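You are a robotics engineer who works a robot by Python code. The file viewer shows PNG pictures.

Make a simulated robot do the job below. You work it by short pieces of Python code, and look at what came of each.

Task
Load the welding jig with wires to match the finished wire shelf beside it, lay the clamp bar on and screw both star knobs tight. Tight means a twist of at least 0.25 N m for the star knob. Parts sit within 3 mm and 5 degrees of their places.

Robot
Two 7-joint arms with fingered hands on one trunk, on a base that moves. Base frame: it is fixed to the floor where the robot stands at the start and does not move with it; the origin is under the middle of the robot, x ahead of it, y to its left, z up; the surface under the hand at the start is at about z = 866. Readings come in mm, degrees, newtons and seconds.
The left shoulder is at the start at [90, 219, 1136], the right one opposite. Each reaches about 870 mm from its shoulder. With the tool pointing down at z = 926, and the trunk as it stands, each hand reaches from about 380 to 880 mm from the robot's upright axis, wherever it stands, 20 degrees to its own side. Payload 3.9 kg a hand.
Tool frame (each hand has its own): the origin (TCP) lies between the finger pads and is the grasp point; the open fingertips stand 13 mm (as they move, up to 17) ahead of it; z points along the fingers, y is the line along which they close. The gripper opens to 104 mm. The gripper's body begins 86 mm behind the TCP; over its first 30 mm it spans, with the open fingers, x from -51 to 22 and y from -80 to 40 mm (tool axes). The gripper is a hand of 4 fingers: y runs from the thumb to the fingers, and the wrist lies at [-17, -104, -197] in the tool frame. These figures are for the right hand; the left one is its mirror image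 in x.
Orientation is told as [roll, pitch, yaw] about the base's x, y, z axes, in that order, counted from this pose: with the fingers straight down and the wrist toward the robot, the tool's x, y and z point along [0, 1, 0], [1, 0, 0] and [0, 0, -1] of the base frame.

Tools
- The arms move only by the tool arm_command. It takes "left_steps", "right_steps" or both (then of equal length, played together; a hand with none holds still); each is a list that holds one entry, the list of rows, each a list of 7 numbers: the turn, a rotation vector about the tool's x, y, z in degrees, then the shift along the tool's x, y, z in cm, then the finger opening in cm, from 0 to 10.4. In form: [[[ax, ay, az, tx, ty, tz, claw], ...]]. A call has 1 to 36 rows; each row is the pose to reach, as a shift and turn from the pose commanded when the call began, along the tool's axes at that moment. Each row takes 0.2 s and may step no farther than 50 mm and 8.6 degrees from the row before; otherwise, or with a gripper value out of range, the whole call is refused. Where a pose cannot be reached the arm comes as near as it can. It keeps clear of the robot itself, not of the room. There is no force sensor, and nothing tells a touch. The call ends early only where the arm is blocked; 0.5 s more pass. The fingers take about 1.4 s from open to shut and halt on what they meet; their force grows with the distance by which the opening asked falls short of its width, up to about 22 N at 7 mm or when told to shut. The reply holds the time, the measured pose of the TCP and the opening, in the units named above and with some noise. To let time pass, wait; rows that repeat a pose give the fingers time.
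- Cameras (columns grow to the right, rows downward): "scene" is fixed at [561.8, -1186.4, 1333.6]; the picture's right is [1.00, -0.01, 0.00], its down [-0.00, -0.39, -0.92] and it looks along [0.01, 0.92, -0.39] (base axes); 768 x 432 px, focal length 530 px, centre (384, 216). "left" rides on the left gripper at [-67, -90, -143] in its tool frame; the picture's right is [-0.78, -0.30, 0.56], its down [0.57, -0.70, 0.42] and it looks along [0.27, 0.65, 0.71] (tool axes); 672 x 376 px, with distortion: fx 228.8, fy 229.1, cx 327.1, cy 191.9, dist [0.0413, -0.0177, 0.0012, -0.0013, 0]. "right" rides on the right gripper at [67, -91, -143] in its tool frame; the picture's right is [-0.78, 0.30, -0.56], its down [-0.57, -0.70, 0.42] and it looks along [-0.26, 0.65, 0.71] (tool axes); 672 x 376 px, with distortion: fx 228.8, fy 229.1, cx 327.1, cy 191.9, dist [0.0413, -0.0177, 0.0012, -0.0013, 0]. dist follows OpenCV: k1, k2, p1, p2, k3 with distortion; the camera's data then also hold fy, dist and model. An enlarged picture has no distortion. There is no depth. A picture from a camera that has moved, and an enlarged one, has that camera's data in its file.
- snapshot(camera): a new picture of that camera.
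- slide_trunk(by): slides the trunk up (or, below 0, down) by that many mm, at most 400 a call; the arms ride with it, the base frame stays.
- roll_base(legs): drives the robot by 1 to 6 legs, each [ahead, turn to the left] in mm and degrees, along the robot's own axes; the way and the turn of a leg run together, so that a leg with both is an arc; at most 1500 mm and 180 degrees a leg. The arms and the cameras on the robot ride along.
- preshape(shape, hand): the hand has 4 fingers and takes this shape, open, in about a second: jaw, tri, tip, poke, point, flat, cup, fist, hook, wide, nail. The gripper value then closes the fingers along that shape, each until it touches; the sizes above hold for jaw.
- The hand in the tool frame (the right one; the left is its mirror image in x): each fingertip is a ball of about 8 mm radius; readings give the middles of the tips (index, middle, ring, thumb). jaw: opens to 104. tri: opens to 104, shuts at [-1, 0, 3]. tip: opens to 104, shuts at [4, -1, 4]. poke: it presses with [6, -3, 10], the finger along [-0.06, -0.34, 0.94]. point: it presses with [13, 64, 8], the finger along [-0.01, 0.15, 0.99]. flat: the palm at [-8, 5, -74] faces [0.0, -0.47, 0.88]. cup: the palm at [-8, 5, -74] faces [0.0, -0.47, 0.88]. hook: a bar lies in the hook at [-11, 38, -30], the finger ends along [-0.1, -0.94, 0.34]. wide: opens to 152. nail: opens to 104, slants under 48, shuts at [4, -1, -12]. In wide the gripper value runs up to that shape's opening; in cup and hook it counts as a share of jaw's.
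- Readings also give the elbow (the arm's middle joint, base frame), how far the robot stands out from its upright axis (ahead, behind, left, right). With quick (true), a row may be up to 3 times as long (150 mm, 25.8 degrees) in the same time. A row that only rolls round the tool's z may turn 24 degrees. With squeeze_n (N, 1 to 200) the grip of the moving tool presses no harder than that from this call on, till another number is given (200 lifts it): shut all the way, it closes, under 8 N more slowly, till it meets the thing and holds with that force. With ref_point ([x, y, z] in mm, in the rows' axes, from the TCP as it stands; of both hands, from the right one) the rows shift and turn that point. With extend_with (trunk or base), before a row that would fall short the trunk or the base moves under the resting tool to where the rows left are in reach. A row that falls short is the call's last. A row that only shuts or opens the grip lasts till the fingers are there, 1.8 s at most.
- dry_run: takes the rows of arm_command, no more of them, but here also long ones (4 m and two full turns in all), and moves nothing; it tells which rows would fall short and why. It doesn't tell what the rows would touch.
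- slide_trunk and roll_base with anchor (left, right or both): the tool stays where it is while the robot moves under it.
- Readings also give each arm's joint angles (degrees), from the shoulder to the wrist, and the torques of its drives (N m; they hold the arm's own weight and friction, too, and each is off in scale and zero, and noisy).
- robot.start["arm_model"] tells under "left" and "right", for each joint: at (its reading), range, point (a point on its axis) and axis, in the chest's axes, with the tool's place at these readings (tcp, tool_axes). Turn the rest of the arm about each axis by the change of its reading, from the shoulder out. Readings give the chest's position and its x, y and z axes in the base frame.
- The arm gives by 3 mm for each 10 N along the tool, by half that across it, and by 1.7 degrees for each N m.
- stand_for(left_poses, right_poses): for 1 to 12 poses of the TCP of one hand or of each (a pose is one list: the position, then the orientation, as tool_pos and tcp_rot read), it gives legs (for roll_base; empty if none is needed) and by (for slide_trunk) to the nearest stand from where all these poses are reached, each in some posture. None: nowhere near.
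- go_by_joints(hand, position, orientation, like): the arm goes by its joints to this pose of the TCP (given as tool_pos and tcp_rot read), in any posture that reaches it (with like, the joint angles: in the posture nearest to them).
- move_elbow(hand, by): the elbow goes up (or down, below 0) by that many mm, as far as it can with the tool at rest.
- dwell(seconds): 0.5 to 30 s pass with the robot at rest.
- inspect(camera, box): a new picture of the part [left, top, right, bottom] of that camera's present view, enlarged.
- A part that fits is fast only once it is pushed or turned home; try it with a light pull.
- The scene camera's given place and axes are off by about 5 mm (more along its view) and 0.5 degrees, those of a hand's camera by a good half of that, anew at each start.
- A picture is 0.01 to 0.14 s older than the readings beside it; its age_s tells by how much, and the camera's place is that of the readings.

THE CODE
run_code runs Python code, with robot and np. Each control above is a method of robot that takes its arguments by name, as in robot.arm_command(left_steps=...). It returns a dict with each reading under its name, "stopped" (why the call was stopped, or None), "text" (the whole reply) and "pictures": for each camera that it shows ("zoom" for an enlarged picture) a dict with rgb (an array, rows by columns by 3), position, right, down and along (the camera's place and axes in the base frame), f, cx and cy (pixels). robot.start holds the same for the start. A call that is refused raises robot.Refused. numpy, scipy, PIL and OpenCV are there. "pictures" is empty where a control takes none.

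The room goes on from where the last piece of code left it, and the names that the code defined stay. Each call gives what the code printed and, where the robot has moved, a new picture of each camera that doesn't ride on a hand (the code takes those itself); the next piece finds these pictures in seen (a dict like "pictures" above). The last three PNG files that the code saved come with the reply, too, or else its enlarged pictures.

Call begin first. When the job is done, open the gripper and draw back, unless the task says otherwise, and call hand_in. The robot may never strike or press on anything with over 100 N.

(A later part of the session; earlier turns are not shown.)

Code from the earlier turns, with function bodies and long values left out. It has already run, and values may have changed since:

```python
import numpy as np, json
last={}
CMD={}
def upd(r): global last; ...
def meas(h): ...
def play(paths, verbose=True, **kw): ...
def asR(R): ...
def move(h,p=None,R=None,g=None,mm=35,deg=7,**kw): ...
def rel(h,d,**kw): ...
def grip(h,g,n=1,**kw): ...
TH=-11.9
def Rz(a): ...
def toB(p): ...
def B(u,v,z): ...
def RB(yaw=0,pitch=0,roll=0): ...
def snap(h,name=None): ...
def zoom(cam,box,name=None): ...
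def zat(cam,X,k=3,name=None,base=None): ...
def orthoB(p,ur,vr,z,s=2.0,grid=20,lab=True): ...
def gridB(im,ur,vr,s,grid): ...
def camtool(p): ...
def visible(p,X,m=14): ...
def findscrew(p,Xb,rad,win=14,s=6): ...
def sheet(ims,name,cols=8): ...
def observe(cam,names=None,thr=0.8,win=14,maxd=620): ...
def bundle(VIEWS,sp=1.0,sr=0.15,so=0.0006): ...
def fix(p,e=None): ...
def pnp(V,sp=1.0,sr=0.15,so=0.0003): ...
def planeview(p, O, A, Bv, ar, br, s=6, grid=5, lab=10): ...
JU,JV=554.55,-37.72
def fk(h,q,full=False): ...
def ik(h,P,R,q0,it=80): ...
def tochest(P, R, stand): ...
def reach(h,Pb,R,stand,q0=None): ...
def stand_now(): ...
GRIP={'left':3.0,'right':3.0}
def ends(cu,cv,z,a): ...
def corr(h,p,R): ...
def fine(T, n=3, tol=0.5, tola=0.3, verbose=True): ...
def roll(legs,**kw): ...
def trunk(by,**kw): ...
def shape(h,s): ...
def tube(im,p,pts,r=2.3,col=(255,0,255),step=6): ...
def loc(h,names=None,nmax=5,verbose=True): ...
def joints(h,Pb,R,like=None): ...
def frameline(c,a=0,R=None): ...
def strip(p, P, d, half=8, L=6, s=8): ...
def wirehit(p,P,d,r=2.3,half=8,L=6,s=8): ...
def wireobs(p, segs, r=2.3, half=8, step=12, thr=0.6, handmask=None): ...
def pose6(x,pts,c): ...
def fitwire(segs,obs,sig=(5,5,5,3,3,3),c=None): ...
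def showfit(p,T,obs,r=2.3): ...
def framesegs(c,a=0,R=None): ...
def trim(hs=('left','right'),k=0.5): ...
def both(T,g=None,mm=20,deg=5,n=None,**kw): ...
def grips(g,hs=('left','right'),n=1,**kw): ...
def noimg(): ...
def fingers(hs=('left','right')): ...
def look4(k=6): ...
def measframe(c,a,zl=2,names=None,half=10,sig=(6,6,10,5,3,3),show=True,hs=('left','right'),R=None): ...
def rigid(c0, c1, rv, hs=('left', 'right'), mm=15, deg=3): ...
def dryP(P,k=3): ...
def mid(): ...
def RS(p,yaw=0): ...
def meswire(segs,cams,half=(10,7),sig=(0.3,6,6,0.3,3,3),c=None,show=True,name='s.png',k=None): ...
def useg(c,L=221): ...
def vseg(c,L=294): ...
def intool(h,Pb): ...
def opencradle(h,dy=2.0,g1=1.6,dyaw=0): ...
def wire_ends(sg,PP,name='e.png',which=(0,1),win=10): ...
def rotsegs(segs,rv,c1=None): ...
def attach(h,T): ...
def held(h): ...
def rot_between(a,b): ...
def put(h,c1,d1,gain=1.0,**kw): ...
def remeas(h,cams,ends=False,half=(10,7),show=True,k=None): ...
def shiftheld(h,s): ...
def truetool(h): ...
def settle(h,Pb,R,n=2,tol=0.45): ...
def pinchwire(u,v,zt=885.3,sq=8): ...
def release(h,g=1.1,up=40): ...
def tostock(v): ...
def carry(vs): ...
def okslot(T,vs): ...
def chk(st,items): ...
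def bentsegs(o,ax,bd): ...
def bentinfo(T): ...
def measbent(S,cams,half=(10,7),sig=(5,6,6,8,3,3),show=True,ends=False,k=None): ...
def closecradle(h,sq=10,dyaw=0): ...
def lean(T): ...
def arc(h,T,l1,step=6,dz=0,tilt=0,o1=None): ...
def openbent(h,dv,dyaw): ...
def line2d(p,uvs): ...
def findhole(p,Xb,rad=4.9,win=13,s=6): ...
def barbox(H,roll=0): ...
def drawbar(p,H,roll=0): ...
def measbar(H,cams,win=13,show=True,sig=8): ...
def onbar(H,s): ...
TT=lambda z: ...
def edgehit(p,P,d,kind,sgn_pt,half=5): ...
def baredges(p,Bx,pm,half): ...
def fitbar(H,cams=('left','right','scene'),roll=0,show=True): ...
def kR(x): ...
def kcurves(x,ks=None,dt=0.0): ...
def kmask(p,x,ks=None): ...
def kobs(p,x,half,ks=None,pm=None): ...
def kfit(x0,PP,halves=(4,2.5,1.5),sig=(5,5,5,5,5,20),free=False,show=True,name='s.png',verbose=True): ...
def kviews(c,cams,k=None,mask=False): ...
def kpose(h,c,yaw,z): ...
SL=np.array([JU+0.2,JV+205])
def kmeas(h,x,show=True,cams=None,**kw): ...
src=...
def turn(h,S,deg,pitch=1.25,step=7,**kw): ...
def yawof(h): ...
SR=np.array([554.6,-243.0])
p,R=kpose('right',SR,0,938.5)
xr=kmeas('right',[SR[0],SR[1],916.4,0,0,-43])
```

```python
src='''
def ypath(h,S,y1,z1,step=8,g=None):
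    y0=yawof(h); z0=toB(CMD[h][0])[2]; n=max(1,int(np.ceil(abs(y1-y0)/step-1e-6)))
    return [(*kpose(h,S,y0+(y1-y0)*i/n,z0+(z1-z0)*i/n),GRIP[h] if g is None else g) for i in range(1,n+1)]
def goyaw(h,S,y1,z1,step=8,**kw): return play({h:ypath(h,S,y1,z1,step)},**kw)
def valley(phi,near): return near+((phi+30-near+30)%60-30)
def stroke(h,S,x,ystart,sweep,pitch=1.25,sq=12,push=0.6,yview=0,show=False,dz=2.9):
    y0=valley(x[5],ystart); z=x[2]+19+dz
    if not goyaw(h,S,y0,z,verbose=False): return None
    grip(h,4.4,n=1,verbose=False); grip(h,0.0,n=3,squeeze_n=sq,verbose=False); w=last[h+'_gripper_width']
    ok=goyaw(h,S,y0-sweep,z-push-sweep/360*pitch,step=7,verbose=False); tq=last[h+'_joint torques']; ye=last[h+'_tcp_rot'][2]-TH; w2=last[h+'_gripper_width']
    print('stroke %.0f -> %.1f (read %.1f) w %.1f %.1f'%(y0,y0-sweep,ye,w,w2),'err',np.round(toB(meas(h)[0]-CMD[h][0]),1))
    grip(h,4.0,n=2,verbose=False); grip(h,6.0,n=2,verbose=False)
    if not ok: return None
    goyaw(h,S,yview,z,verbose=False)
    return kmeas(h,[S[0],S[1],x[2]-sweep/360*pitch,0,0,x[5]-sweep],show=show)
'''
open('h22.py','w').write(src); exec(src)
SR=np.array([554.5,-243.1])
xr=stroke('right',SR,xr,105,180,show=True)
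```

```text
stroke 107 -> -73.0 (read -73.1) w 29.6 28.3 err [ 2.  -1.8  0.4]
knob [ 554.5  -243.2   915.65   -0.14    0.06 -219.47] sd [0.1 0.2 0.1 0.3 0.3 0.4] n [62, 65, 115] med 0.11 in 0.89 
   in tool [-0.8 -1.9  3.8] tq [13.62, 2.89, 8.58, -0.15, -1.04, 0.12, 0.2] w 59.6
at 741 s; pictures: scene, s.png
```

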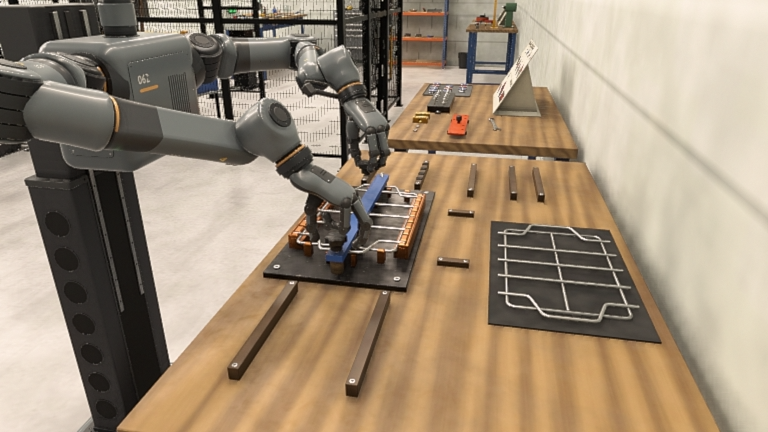

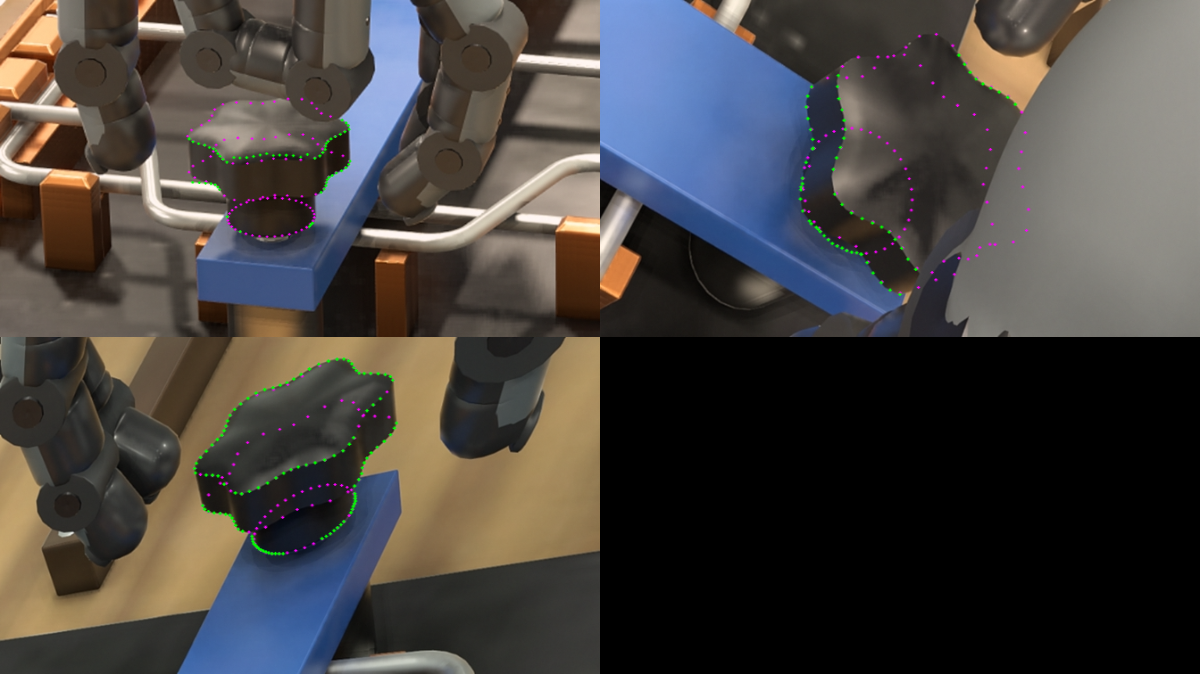

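```python
rel('right',[0,0,45],mm=12,verbose=False)
move('left',B(SL[0],SL[1],975),RB(0),mm=25,verbose=False)
move('right',B(JU-10,-115,985),RB(35),mm=25,verbose=False)
SL=np.array([554.7,167.3])
move('left',B(SL[0],SL[1],948),RB(0),mm=8)
xl=kmeas('left',[SL[0],SL[1],925,0,0,31])
```

```text
left pos [577.8  50.  946.1] uv [555.07 168.07 946.1 ] rpy [0.1, 0.1, -12.1] w 29.9 err [ 0.52  0.68 -1.9 ] 0.2 deg q [53.2, 82.7, -63.5, 131.5, 46.2, -63.9, 73.3]
knob [554.72 169.77 924.71   0.32  -0.15  31.91] sd [0.1 0.2 0.1 0.3 0.2 0.5] n [69, 59, 81] med 0.10 in 0.86 
   in tool [ 1.6 -0.4  2.4] tq [8.9, 8.25, 8.4, 0.77, -0.92, 0.21, 0.06] w 29.9
at 747 s; pictures: scene, s.png
```

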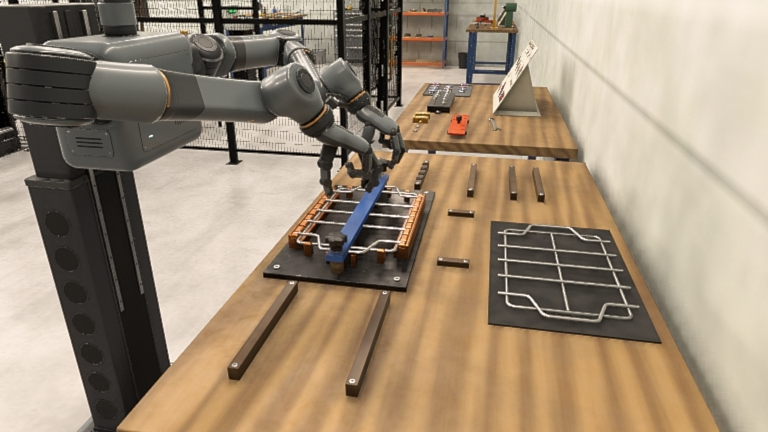

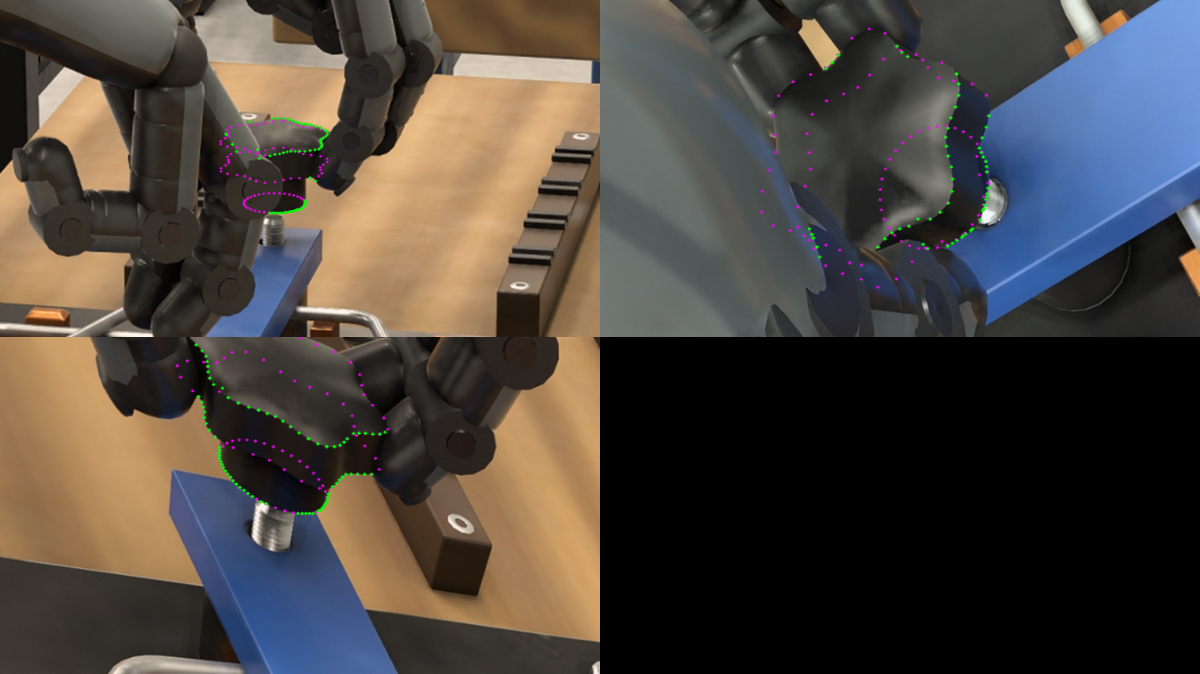

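```python
SL=np.array([554.6,167.1])
move('right',B(JU-25,-110,985),RB(42),mm=25,verbose=False)
play(rigid(xl[:3],[SL[0],SL[1],922.5],[-xl[3],-xl[4],0],hs=['left'],mm=1.2),verbose=False)
xl=kmeas('left',[SL[0],SL[1],922.5,0,0,xl[5]],show=False)
if np.hypot(*(xl[:2]-SL))>0.7:
    play(rigid(xl[:3],[SL[0],SL[1],922.0],[-xl[3]/2,-xl[4]/2,0],hs=['left'],mm=1.2),verbose=False)
    xl=kmeas('left',[SL[0],SL[1],922.0,0,0,xl[5]],show=False)
play(rigid(xl[:3],[SL[0],SL[1],918.3],[-xl[3]/2,-xl[4]/2,0],hs=['left'],mm=0.8))
xl=kmeas('left',[SL[0],SL[1],918.3,0,0,xl[5]])
```

```text
knob [554.49 166.23 922.18  -0.44   0.34  33.06] sd [0.1 0.1 0.1 0.2 0.3 0.5] n [86, 61, 94] med 0.10 in 0.91 
   in tool [0.4 0.2 1.7] tq [8.91, 8.22, 8.75, 0.9, -0.83, 0.28, -0.01] w 29.9
knob [554.93 167.71 921.93   0.25  -0.13  32.83] sd [0.1 0.1 0.1 0.2 0.2 0.5] n [90, 56, 96] med 0.10 in 0.91 
   in tool [ 0.8 -0.1  3.5] tq [8.84, 7.9, 8.59, 1.04, -0.87, 0.15, 0.04] w 29.9
left pos [577.3  48.6 941.1] uv [554.87 166.6  941.1 ] rpy [0.1, -0.2, -12.0] w 30.0 err [ 0.81  1.49 -0.89] 0.4 deg q [52.7, 82.0, -63.9, 131.2, 45.0, -63.9, 73.8]
knob [554.82 167.53 919.12   0.23  -0.01  32.11] sd [0.1 0.1 0.1 0.3 0.2 0.5] n [80, 63, 93] med 0.10 in 0.90 
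   in tool [ 0.9 -0.1  3. ] tq [8.81, 7.98, 8.4, 0.71, -0.91, 0.25, 0.02] w 30.0
at 752 s; pictures: scene, s.png
```

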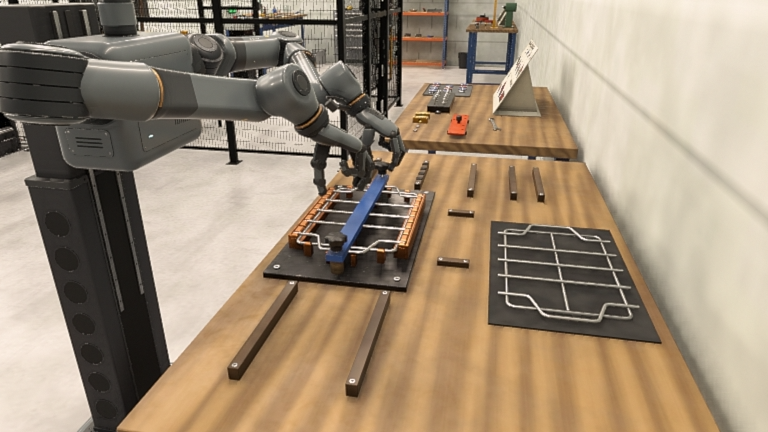

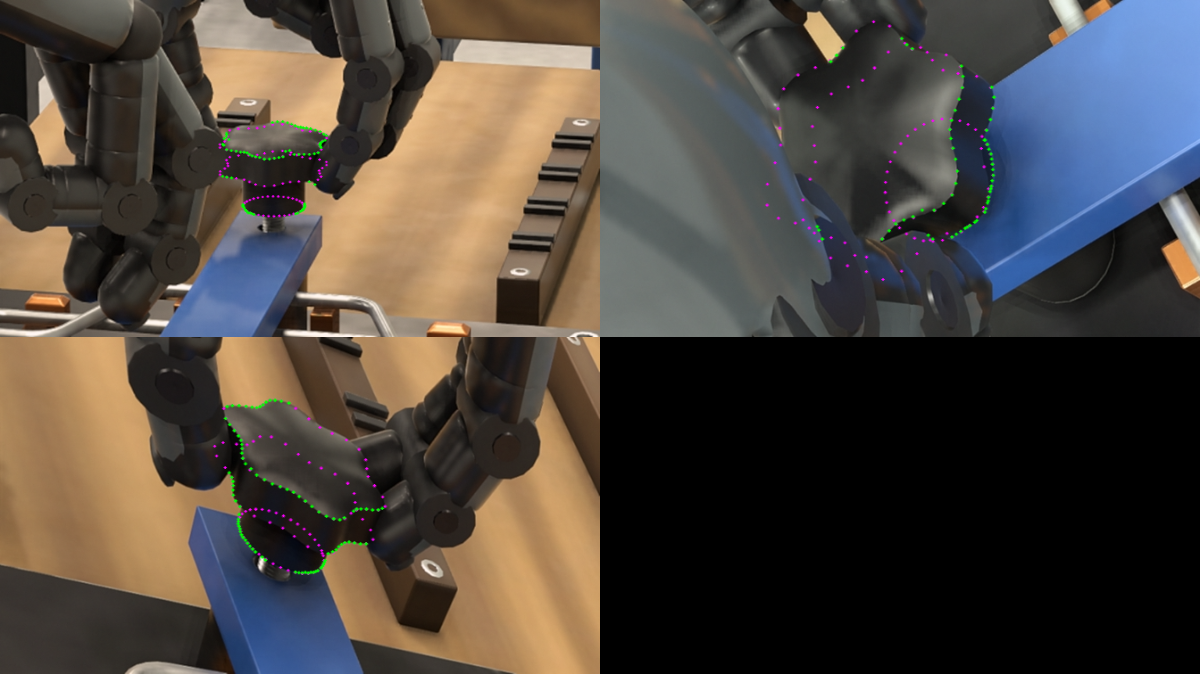

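```python
rel('left',[0,0,-2.6],mm=0.7,verbose=False)
xl=kmeas('left',xl-[0,0,2.3,0,0,0],show=False)
rel('left',[0,0,-1.4],mm=0.5,verbose=False)
xl=kmeas('left',xl-[0,0,0.3,0,0,0],show=False)
if xl[2]<917.3:
    SL=xl[:2].copy()
    turn('left',SL,-120)
    grip('left',4.0,n=2,verbose=False); grip('left',6.0,n=2,verbose=False)
    goyaw('left',SL,0,938.3,verbose=False)
    xl=kmeas('left',[SL[0],SL[1],916.3,0,0,xl[5]-120])
```

```text
knob [554.83 167.5  916.4    0.16  -0.14  31.89] sd [0.1 0.1 0.1 0.2 0.2 0.5] n [68, 62, 96] med 0.10 in 0.88 
   in tool [0.2 0.3 3.2] tq [8.8, 8.97, 8.18, 1.63, -0.79, 0.2, 0.05] w 30.0
knob [554.8  167.45 916.48   0.26  -0.12  32.03] sd [0.1 0.1 0.1 0.3 0.2 0.5] n [67, 59, 95] med 0.10 in 0.91 
   in tool [1.4 0.7 2.3] tq [7.95, 7.93, 7.14, 2.06, -0.47, 0.34, 0.03] w 31.5
left pos [577.6  48.9 936.6] uv [555.1  166.95 936.6 ] rpy [0.2, -0.3, -131.5] w 30.1 err [ 1.76 -2.51 -0.97] 0.7 deg q [63.3, 63.5, -56.0, 88.1, 122.1, -88.1, -83.2]
knob [554.84 167.58 915.93   0.22  -0.15 -86.59] sd [0.1 0.1 0.1 0.2 0.2 0.4] n [79, 74, 107] med 0.10 in 0.92 
   in tool [-1.4 -1.1  3.1] tq [9.45, 7.83, 8.22, 0.71, -0.78, 0.18, 0.01] w 59.9
at 764 s; pictures: scene, s.png
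```

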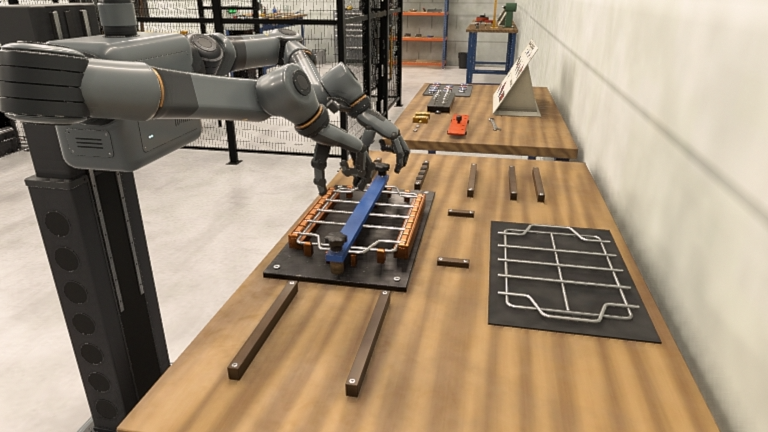

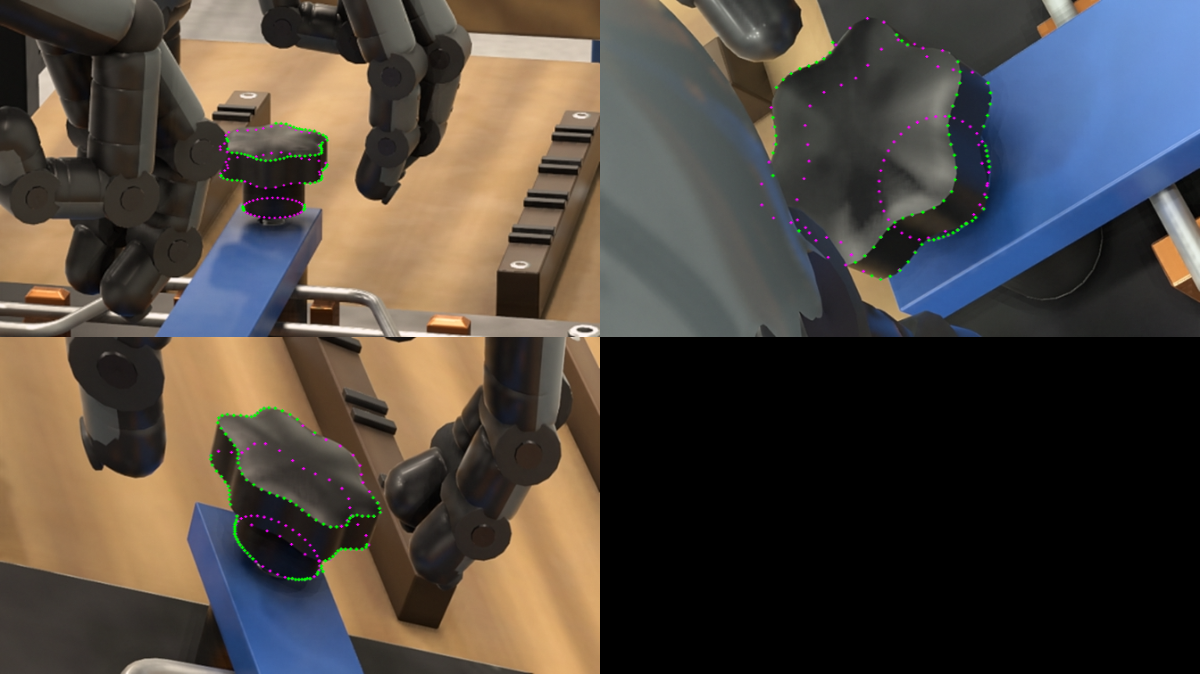

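```python
SL=np.array([554.8,167.5])
for i in range(6):
    x=stroke('left',SL,xl,58,180,show=(i==5))
    if x is None: break
    dz=xl[2]-x[2]; xl=x
    if not 0.3<dz<0.95 or xl[2]<912.0: print('stop',dz); break
```

```text
stroke 63 -> -116.6 (read -116.4) w 29.7 28.7 err [ 3.6 -3.3 -2.8]
knob [ 554.7   167.53  915.31    0.28    0.1  -282.16] sd [0.1 0.1 0.1 0.3 0.2 0.4] n [80, 77, 96] med 0.11 in 0.92 
   in tool [-0.7 -1.2  2. ] tq [9.07, 7.49, 8.52, 0.19, -0.86, 0.09, 0.03] w 58.9
stroke 48 -> -132.2 (read -132.2) w 30.9 28.7 err [ 3.3 -4.4 -1.4]
knob [ 554.81  167.63  914.56    0.19    0.05 -477.75] sd [0.1 0.1 0.1 0.3 0.2 0.4] n [84, 77, 86] med 0.10 in 0.86 
   in tool [-0.4 -1.7  2.1] tq [8.74, 8.31, 8.45, 0.41, -0.76, 0.13, 0.04] w 59.2
stroke 32 -> -147.8 (read -147.8) w 30.9 29.1 err [ 2.6 -4.2 -0.6]
knob [ 554.82  167.52  913.95    0.27    0.   -673.45] sd [0.1 0.2 0.1 0.3 0.2 0.5] n [72, 71, 111] med 0.10 in 0.83 
   in tool [-1.7 -0.9  1.5] tq [8.88, 6.84, 8.35, 0.31, -0.87, 0.06, 0.04] w 59.5
stroke 77 -> -103.4 (read -103.4) w 30.7 27.9 err [ 3.6 -2.2 -0.4]
knob [ 554.79  167.54  913.15    0.07    0.02 -865.18] sd [0.1 0.1 0.1 0.2 0.2 0.4] n [78, 79, 115] med 0.10 in 0.86 
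   in tool [-1.7 -0.3  1. ] tq [9.57, 6.77, 8.06, -0.07, -0.73, 0.18, 0.0] w 57.4
stroke 65 -> -115.2 (read -114.9) w 29.7 26.6 err [ 2.7 -3.6 -0.9]
knob [  554.72   167.47   912.57     0.11     0.14 -1060.71] sd [0.1 0.1 0.1 0.2 0.2 0.4] n [85, 80, 116] med 0.10 in 0.94 
   in tool [-1.2 -0.5  1.8] tq [9.53, 5.54, 7.97, 0.07, -0.73, 0.01, 0.03] w 59.3
stroke 49 -> -130.7 (read -130.4) w 30.8 29.1 err [ 2.6 -4.8 -0.8]
knob [  554.74   167.52   911.8      0.02     0.1  -1257.85] sd [0.1 0.1 0.1 0.3 0.2 0.5] n [100, 85, 101] med 0.11 in 0.90 
   in tool [-1.4  0.2  2.3] tq [9.22, 4.79, 8.13, -0.45, -0.7, 0.02, 0.0] w 59.2
stop 0.770334467955422
at 867 s; pictures: scene, s.png
```

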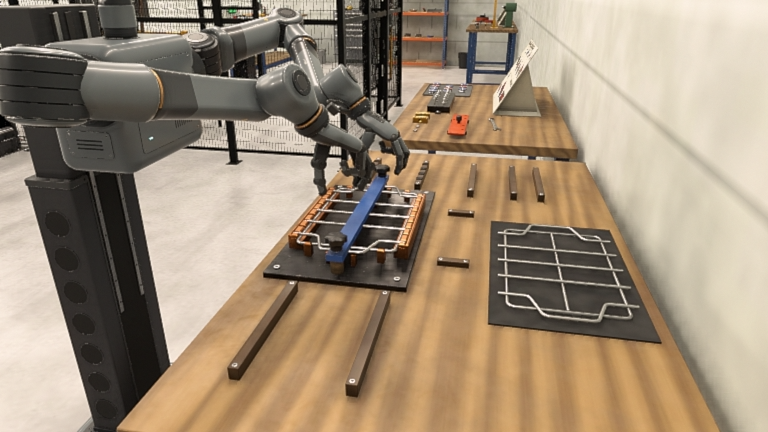

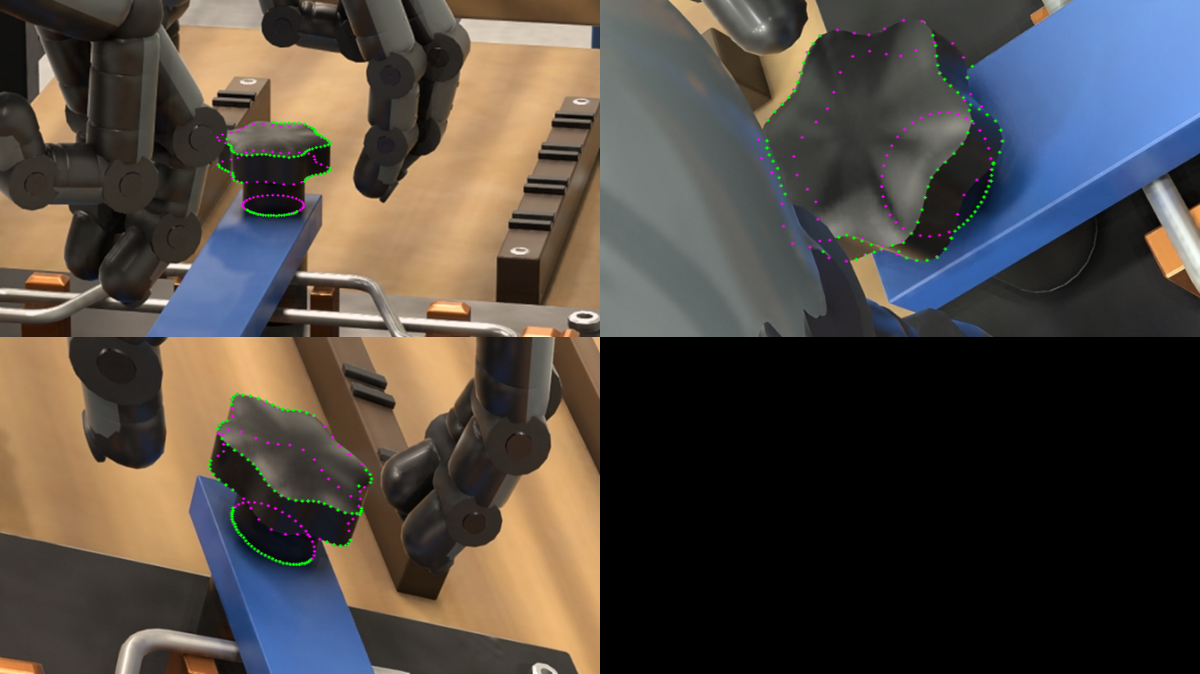

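```python
def gowork(h,S,x):
    o='left' if h=='right' else 'right'
    if toB(CMD[o][0])[2]<960: rel(o,[0,0,48],mm=12,verbose=False)
    p,R=kpose(h,S,0,980); move(h,p,R,g=6.0,mm=25,verbose=False)
    if o=='left': move('left',B(JU-25,35,985),RB(-42),mm=25,verbose=False)
    else: move('right',B(JU-25,-110,985),RB(42),mm=25,verbose=False)
    p,R=kpose(h,S,0,x[2]+22); move(h,p,R,mm=9,verbose=False)
    return kmeas(h,x,show=False)
xr=gowork('right',SR,xr)
for i in range(6):
    x=stroke('right',SR,xr,100,180,show=(i>=4))
    if x is None: break
    dz=xr[2]-x[2]; xr=x
    if not 0.3<dz<0.95 or xr[2]<912.1: print('stop',dz); break
```

```text
knob [ 554.58 -243.17  915.61   -0.2     0.04 -219.63] sd [0.1 0.2 0.1 0.3 0.3 0.4] n [61, 70, 118] med 0.11 in 0.85 
   in tool [-0.1 -1.2  2.2] tq [13.93, 3.27, 8.5, -0.1, -1.05, -0.05, 0.16] w 59.6
stroke 110 -> -69.6 (read -69.6) w 29.9 28.5 err [ 3.3 -0.5 -1. ]
knob [ 554.57 -243.1   915.01   -0.13    0.01 -396.53] sd [0.1 0.1 0.1 0.3 0.3 0.5] n [60, 76, 117] med 0.13 in 0.89 
   in tool [ 0.9 -1.2  3.2] tq [14.8, 3.18, 9.03, 0.16, -0.91, 0.14, 0.04] w 59.6
stroke 113 -> -66.5 (read -66.9) w 29.9 29.4 err [1.4 0.2 0.1]
knob [ 554.56 -243.15  914.44   -0.14   -0.05 -574.48] sd [0.1 0.2 0.1 0.3 0.3 0.5] n [57, 72, 120] med 0.18 in 0.86 
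   in tool [-0.3 -2.1  3.1] tq [14.54, 3.83, 8.02, -0.32, -0.9, 0.13, 0.1] w 59.2
stroke 116 -> -64.5 (read -64.8) w 28.9 28.9 err [ 1.7 -0.2 -0. ]
knob [ 554.58 -243.23  913.76   -0.15   -0.08 -752.26] sd [0.1 0.1 0.1 0.3 0.3 0.5] n [53, 77, 121] med 0.12 in 0.88 
   in tool [ 1.2 -1.5  3.4] tq [14.17, 3.32, 8.21, -0.09, -1.01, 0.0, 0.22] w 58.7
stroke 118 -> -62.3 (read -62.0) w 29.6 30.4 err [ 1.3 -0.8 -1. ]
knob [ 554.56 -243.23  913.12   -0.14   -0.03 -930.07] sd [0.1 0.1 0.1 0.3 0.3 0.5] n [59, 65, 125] med 0.11 in 0.88 
   in tool [-1.5 -1.9  2.7] tq [13.67, 3.27, 8.35, -0.02, -1.07, 0.09, 0.11] w 58.9
stroke 120 -> -60.1 (read -60.4) w 30.8 29.0 err [ 1.8 -1.6  1.2]
knob [  554.58  -243.23   912.52    -0.11    -0.03 -1107.48] sd [0.1 0.1 0.1 0.3 0.3 0.5] n [64, 63, 124] med 0.10 in 0.90 
   in tool [-0.3 -1.3  3.1] tq [14.52, 3.31, 8.51, -0.77, -1.01, 0.09, 0.09] w 58.0
stroke 123 -> -57.5 (read -57.3) w 28.8 29.2 err [ 2.6 -1.6 -1. ]
knob [  554.6   -243.2    911.86     0.02    -0.08 -1283.64] sd [0.1 0.1 0.1 0.3 0.3 0.5] n [80, 66, 126] med 0.11 in 0.90 
   in tool [ 0.2 -1.4  1.6] tq [14.8, 2.82, 8.06, -0.38, -0.86, 0.04, 0.18] w 59.0
stop 0.6581513473942096
at 976 s; pictures: scene, s.png
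```

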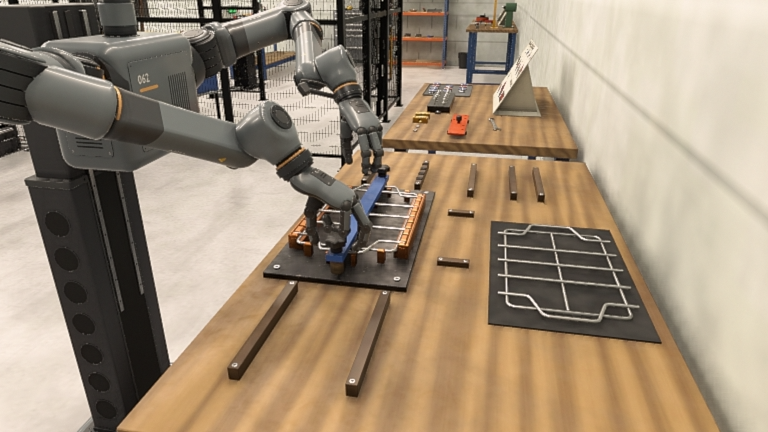

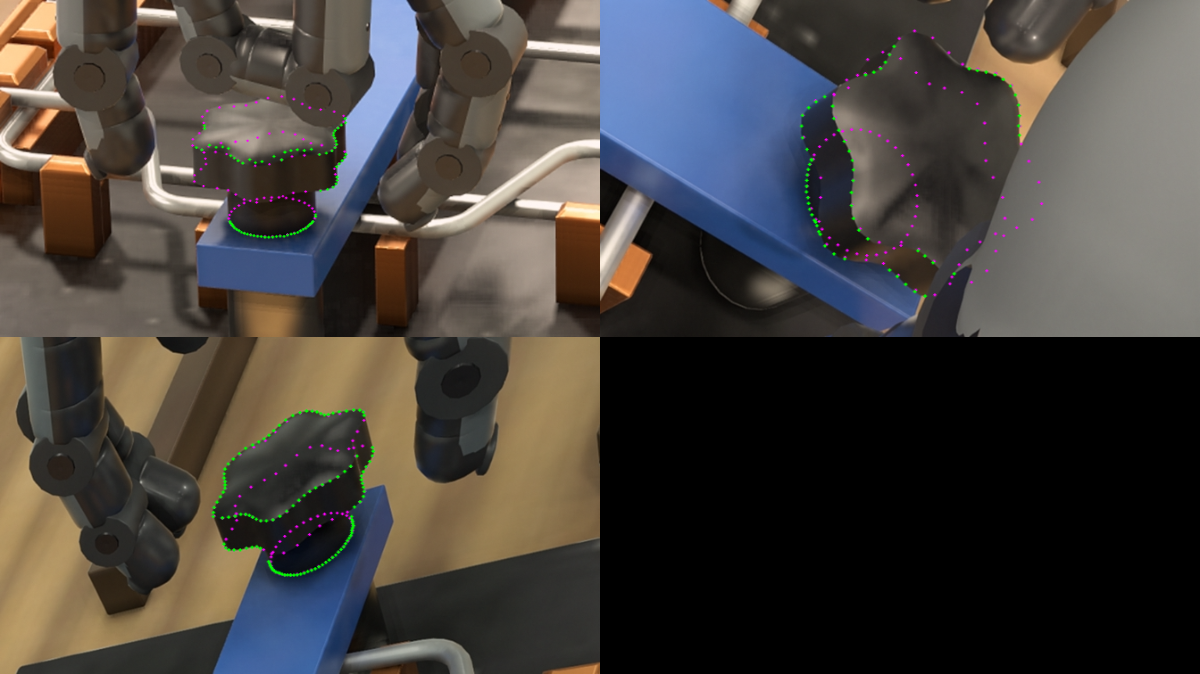

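```python
xr=stroke('right',SR,xr,100,150,show=False)
src='''
def jac(h):
    q=last[h+'_joint angles']; P,Rt,pts,axs=fk(h,q,True); A=np.array(last['chest axes'])
    pts=toB(pts@A.T+np.array(last['chest position'])); axs=toB(axs@A.T); return pts,axs
def sample(h,n=3):
    T=[];Y=[]
    for i in range(n):
        upd(robot.dwell(seconds=0.5)); T.append(last[h+'_joint torques']); Y.append(last[h+'_tcp_rot'][2]-TH)
    pts,axs=jac(h)
    return dict(tq=np.mean(T,0),sd=np.std(T,0),yaw=np.mean(Y),cmd=yawof(h),pts=pts,axs=axs,q=np.array(last[h+'_joint angles']),w=last[h+'_gripper_width'],tips=np.array(last[h+'_fingertips']),err=toB(meas(h)[0]-CMD[h][0]))
def wrench(s,s0,c):
    J=np.c_[np.cross(s['axs'],(np.array(c)-s['pts'])/1000),s['axs']]; W=1/np.array([.4,.4,.3,.3,.05,.05,.05])
    d=s['tq']-(s0['tq'] if isinstance(s0,dict) else s0); return np.linalg.lstsq(J*W[:,None],d*W,rcond=None)[0]
def kphi(h,x,show=False,cams=None):
    o='left' if h=='right' else 'right'
    return kfit(x,kviews((x[0],x[1],x[2]+11),cams or ['scene',h,o]),sig=(0.15,0.15,0.5,0.15,0.15,20),show=show,verbose=False,halves=(3,2,1.5))
'''
open('h23.py','w').write(src); exec(src)
h='right'; y0=valley(xr[5],60); z=xr[2]+21.9
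goyaw(h,SR,y0,z,verbose=False); grip(h,4.4,n=1,verbose=False); grip(h,0.0,n=4,squeeze_n=200,verbose=False)
LOG=[]; x=kphi(h,xr); print('after close',x[2],x[5]-xr[5]); ph0=x[5]
for k in range(1,13):
    goyaw(h,SR,y0-8*k,z-0.6,step=4,verbose=False); s=sample(h,2); xn=kphi(h,x-[0,0,0,0,0,5]); s['phi']=xn[5]; LOG.append(s)
    print('cmd %.1f read %.2f knob %.1f lag %.1f z %.2f'%(s['cmd'],s['yaw']-s['cmd'],xn[5]-ph0,xn[5]-ph0+8*k,xn[2]),np.round(s['tq'],2),s['w'])
    x=xn
    if xn[5]-ph0+8*k>6: break
xr=kphi(h,x,show=True); fingers([h])
```

```text
stroke 126 -> -23.6 (read -23.5) w 30.5 29.1 err [1.5 1.3 0.3]
knob [  554.55  -243.21   911.42    -0.04     0.01 -1429.38] sd [0.1 0.1 0.1 0.3 0.3 0.5] n [82, 62, 124] med 0.10 in 0.88 
   in tool [ 0.4 -1.1  1.2] tq [13.9, 2.34, 7.69, -0.14, -0.88, 0.11, 0.12] w 59.4
after close 911.3927594296332 -0.4168857272461537
cmd 32.6 read 0.08 knob -4.2 lag 3.8 z 911.38 [14.56  2.4   8.41 -2.1  -0.78  0.15  0.08] 29.0
cmd 24.6 read 0.08 knob -12.6 lag 3.4 z 911.42 [14.38  3.16  8.1  -2.14 -0.84 -0.18  0.09] 28.9
cmd 16.6 read 0.18 knob -20.8 lag 3.2 z 911.36 [14.08  3.2   8.08 -2.28 -0.91 -0.34  0.17] 28.9
cmd 8.6 read -0.02 knob -27.7 lag 4.3 z 911.36 [14.22  2.52  7.99 -1.12 -0.76 -0.22  0.18] 28.9
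cmd 0.6 read 0.18 knob -35.2 lag 4.8 z 911.36 [15.04  3.56  8.48 -2.11 -1.12 -0.53  0.21] 29.0
cmd -7.4 read 0.58 knob -42.9 lag 5.1 z 911.32 [14.18  3.36  6.99 -1.44 -0.7  -0.79  0.22] 29.0
cmd -15.4 read 0.48 knob -49.8 lag 6.2 z 911.33 [14.16  2.58  7.23 -0.36 -0.55 -0.54  0.31] 28.7
right 28.7 [[9.4, 21.5, 3.7], [-10.5, 21.7, 3.6], [-30.1, -3.8, -64.1], [-0.6, -24.6, 2.5]]
at 1009 s; pictures: scene, s.png
```

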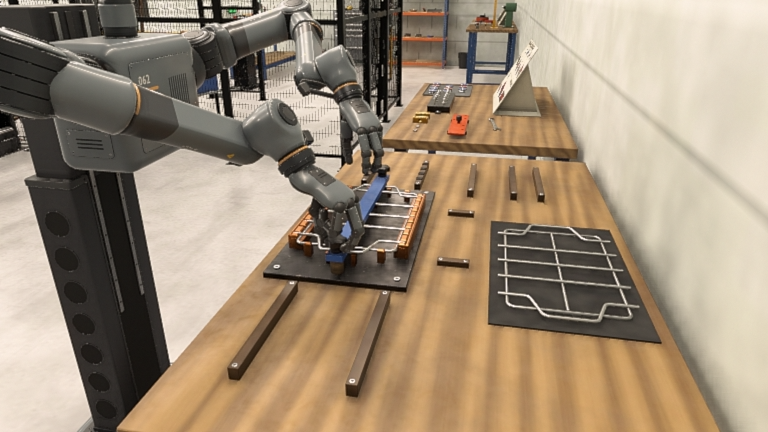

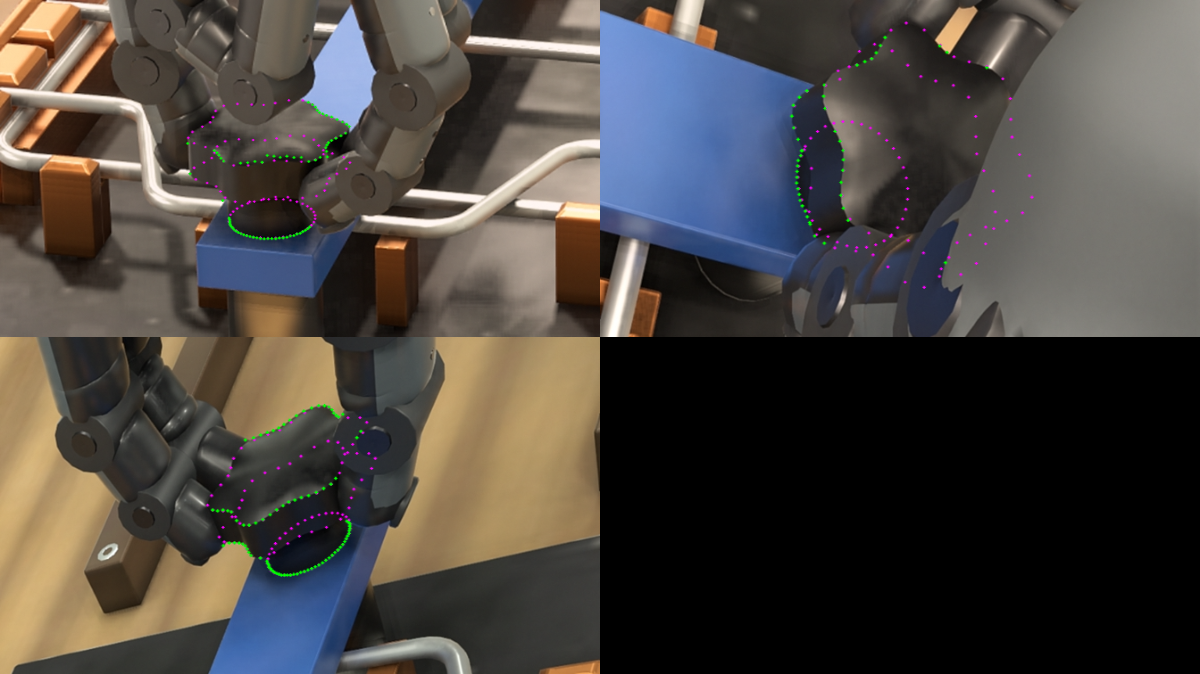

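```python
c=np.array([SR[0],SR[1],930.3])
s=sample('right',6); print(s['tq'],s['sd'],s['yaw']-s['cmd'],s['err'])
J=np.c_[np.cross(s['axs'],(c-s['pts'])/1000),s['axs']]; print(np.round(J,3)); print(s['q'])
for L in LOG: print(np.round(L['q'],1),np.round(L['err'],1),np.round(L['sd'],2))
```

```text
[13.79  2.35  7.02 -0.24 -0.56 -0.53  0.26] [0.15 0.2  0.2  0.15 0.03 0.03 0.02] 0.48042197022309274 [-0.28  0.38 -1.02]
[[ 0.23  0.21  0.33  0.39 -0.87  0.3 ]
 [ 0.03 -0.34  0.11  0.06 -0.3  -0.95]
 [ 0.17  0.28  0.2   0.74 -0.63  0.24]
 [-0.24  0.15 -0.05  0.08  0.43  0.9 ]
 [-0.23 -0.05 -0.1   0.01  0.9  -0.44]
 [ 0.07  0.19 -0.17  0.75  0.28  0.59]
 [-0.18  0.07 -0.13  0.59  0.1  -0.8 ]]
[  86.1   81.8 -101.4  131.4   44.5  -63.9   99.3]
[  90.6   89.2 -106.2  127.    67.8  -30.3   36.5] [-0.5  0.3 -2. ] [0.22 0.11 0.08 0.14 0.01 0.03 0.02]
[  88.2   89.3 -104.8  128.5   57.7  -34.2   51.4] [-0.4 -0.9 -0.7] [0.27 0.34 0.31 0.03 0.07 0.04 0.01]
[  86.4   88.7 -103.3  129.6   50.9  -39.4   63.7] [-0.2 -0.8 -0.7] [0.13 0.38 0.07 0.25 0.03 0.01 0.  ]
[  85.1   87.5 -102.   130.6   46.5  -45.5   74.5] [ 0.7  0.3 -0.5] [0.3  0.27 0.04 0.02 0.01 0.02 0.01]
[  86.7   86.  -103.3  131.2   44.6  -51.1   83.8] [ 0.9  0.3 -0.4] [0.29 0.18 0.15 0.15 0.01 0.04 0.01]
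[  86.3   84.2 -102.4  131.5   44.   -57.2   91.7] [-0.4  0.1 -0.9] [0.07 0.35 0.07 0.06 0.01 0.08 0.01]
[  86.1   81.8 -101.4  131.4   44.5  -63.9   99.4] [-0.3  0.4 -1. ] [0.17 0.14 0.03 0.2  0.01 0.01 0.02]
at 1012 s; pictures: scene
```

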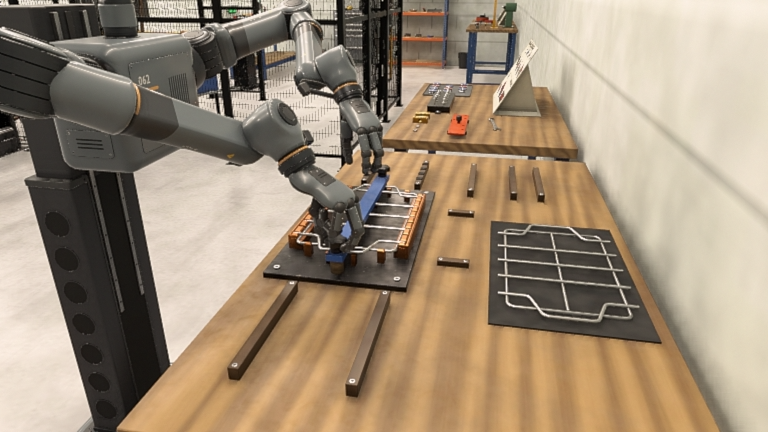

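```python
def jac(h):
    q=last[h+'_joint angles']; P,Rt,pts,axs=fk(h,q,True); A=np.array(last['chest axes'])
    return toB(pts@A+np.array(last['chest position'])),toB(axs@A)
pts,axs=jac('right')
J=np.c_[np.cross(axs,(c-pts)/1000),axs]; print(np.round(J,3))
LOG2=[]; y1=yawof(h); ph1=xr[5]; x=xr
for k in range(1,6):
    goyaw(h,SR,y1-5*k,z-0.6,step=2.5,verbose=False); s=sample(h,3); xn=kphi(h,x-[0,0,0,0,0,2]); s['phi']=xn[5]; LOG2.append(s)
    print('cmd %.1f read %.2f knob %.1f lag %.1f z %.2f'%(s['cmd'],s['yaw']-s['cmd'],xn[5]-ph1,xn[5]-ph1+5*k,xn[2]),np.round(s['tq'],2),s['w'],np.round(s['err'],1))
    x=xn
    if xn[5]-ph1+5*k>8 or s['tq'][6]>0.55: break
xr=kphi(h,x,show=True); fingers([h])
```

```text
[[ 0.24  0.14  0.46  0.   -0.95  0.3 ]
 [ 0.09 -0.45  0.13 -0.07 -0.29 -0.95]
 [ 0.22  0.22  0.4   0.43 -0.87  0.24]
 [-0.34  0.35 -0.05  0.24  0.37  0.9 ]
 [-0.14 -0.01 -0.13  0.37  0.82 -0.44]
 [ 0.01  0.22 -0.    0.8  -0.04  0.59]
 [ 0.02  0.03  0.01  0.58 -0.15 -0.8 ]]
cmd -20.4 read 0.88 knob -4.1 lag 0.9 z 911.33 [14.15  2.6   6.77 -0.37 -0.47 -0.63  0.29] 28.7 [-0.2  0.5 -1. ]
cmd -25.4 read 0.88 knob -8.2 lag 1.8 z 911.31 [13.98  2.81  6.9  -0.41 -0.52 -0.7   0.31] 27.9 [-0.4  0.7 -1. ]
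cmd -30.4 read 0.58 knob -12.5 lag 2.5 z 911.27 [14.13  2.92  6.61 -0.31 -0.34 -0.87  0.32] 27.6 [-0.3  0.6 -0.9]
cmd -35.4 read 0.98 knob -18.0 lag 2.0 z 911.33 [14.34  2.18  6.83 -0.11 -0.29 -0.72  0.38] 27.4 [-0.5  0.5 -0.9]
cmd -40.4 read 0.71 knob -21.3 lag 3.7 z 911.32 [14.72  2.58  6.77 -0.45 -0.31 -0.83  0.38] 27.4 [-0.1  0.7 -0.9]
right 27.4 [[9.4, 21.5, 3.7], [-10.4, 23.6, 4.6], [-30.1, -3.8, -64.1], [0.0, -24.6, 2.0]]
at 1023 s; pictures: scene, s.png
```

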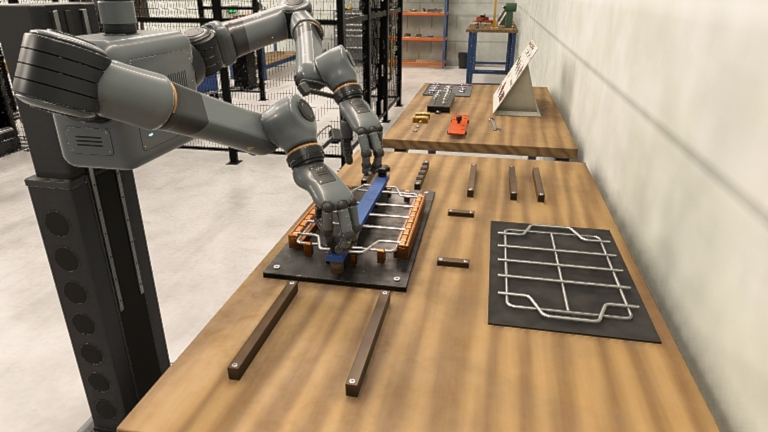

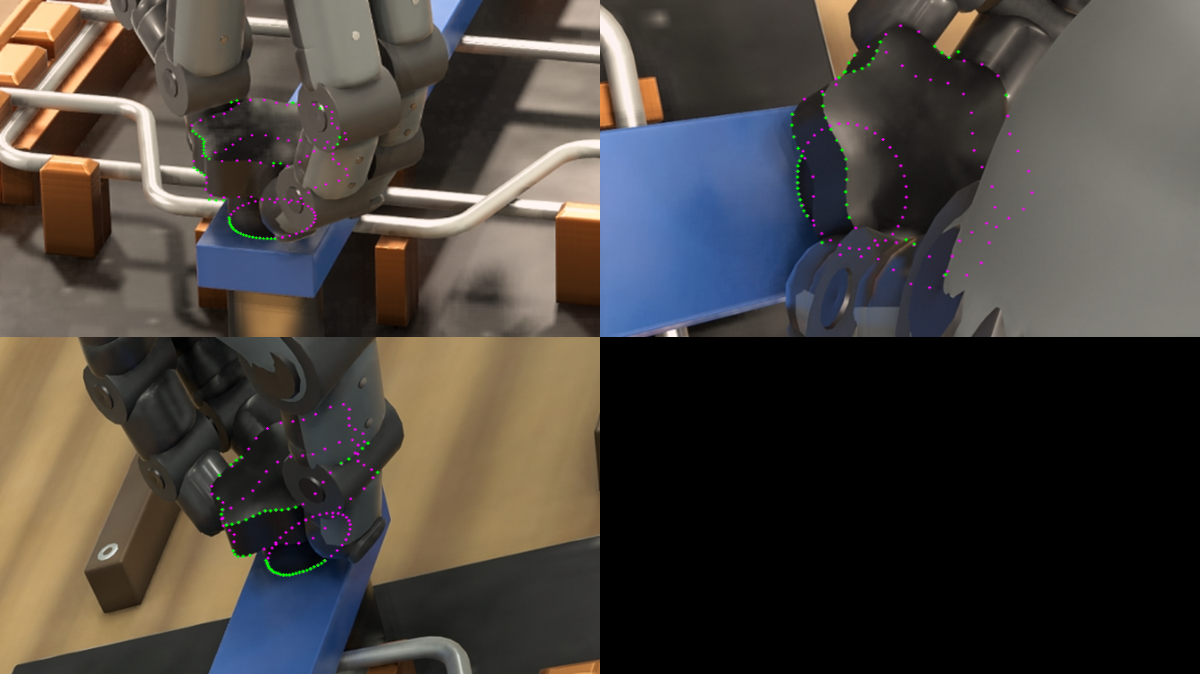

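```python
y1=yawof(h); ph1=xr[5]; x=xr
for k in range(1,6):
    goyaw(h,SR,y1-5*k,z-0.6,step=2.5,verbose=False); s=sample(h,3); xn=kphi(h,x-[0,0,0,0,0,3],cams=[h]); s['phi']=xn[5]; LOG2.append(s)
    print('cmd %.1f read %.2f knob %.1f lag %.1f z %.2f'%(s['cmd'],s['yaw']-s['cmd'],xn[5]-ph1,xn[5]-ph1+5*k,xn[2]),np.round(s['tq'],2),s['w'],np.round(s['err'],1))
    x=xn
    if xn[5]-ph1+5*k>9 or s['tq'][6]>0.5: break
s1=sample(h,6)
grip(h,4.0,n=2,verbose=False); grip(h,6.0,n=2,verbose=False)
s0=sample(h,6)
print('loaded',s1['tq'],s1['yaw'],'free',s0['tq'],s0['yaw'],'twist by deflection %.2f'%((s1['yaw']-s0['yaw'])/1.7),'wrench',wrench(s1,s0,c))
goyaw(h,SR,0,z,verbose=False)
xr=kmeas(h,x)
```

```text
cmd -45.4 read 0.98 knob -3.4 lag 1.6 z 910.86 [14.87  2.76  7.2  -0.22 -0.41 -0.87  0.37] 27.6 [-0.2  0.7 -0.9]
cmd -50.4 read 1.08 knob -8.0 lag 2.0 z 911.02 [14.96  3.5   6.71 -0.61 -0.33 -1.12  0.36] 27.5 [ 0.7  0.  -0.5]
cmd -55.4 read 1.08 knob -11.9 lag 3.1 z 911.05 [15.42  3.01  6.98 -0.34 -0.22 -0.98  0.39] 27.5 [ 0.9  0.3 -0.5]
cmd -60.4 read 0.98 knob -15.7 lag 4.3 z 911.42 [15.67  2.99  6.74 -0.87 -0.17 -1.08  0.41] 27.5 [ 1.1  0.3 -0.6]
cmd -65.4 read 0.88 knob -19.8 lag 5.2 z 911.35 [15.69  3.04  6.89 -0.34  0.05 -1.23  0.39] 27.5 [ 1.2  0.3 -0.5]
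loaded [15.69  3.14  6.94 -0.19  0.07 -1.21  0.36] -64.5 free [17.4   2.42  8.   -0.62 -1.03 -0.57  0.14] -65.39999999999999 twist by deflection 0.53 wrench [-4.16 -1.4   0.02  0.11  0.1  -0.52]
knob [  554.6   -243.23   911.36    -0.1     -0.07 -1519.97] sd [0.1 0.1 0.1 0.3 0.3 0.5] n [82, 61, 123] med 0.11 in 0.90 
   in tool [-1.7 -0.8  2.6] tq [14.1, 2.55, 8.1, -0.7, -0.89, 0.07, 0.1] w 57.9
at 1044 s; pictures: scene, s.png
```

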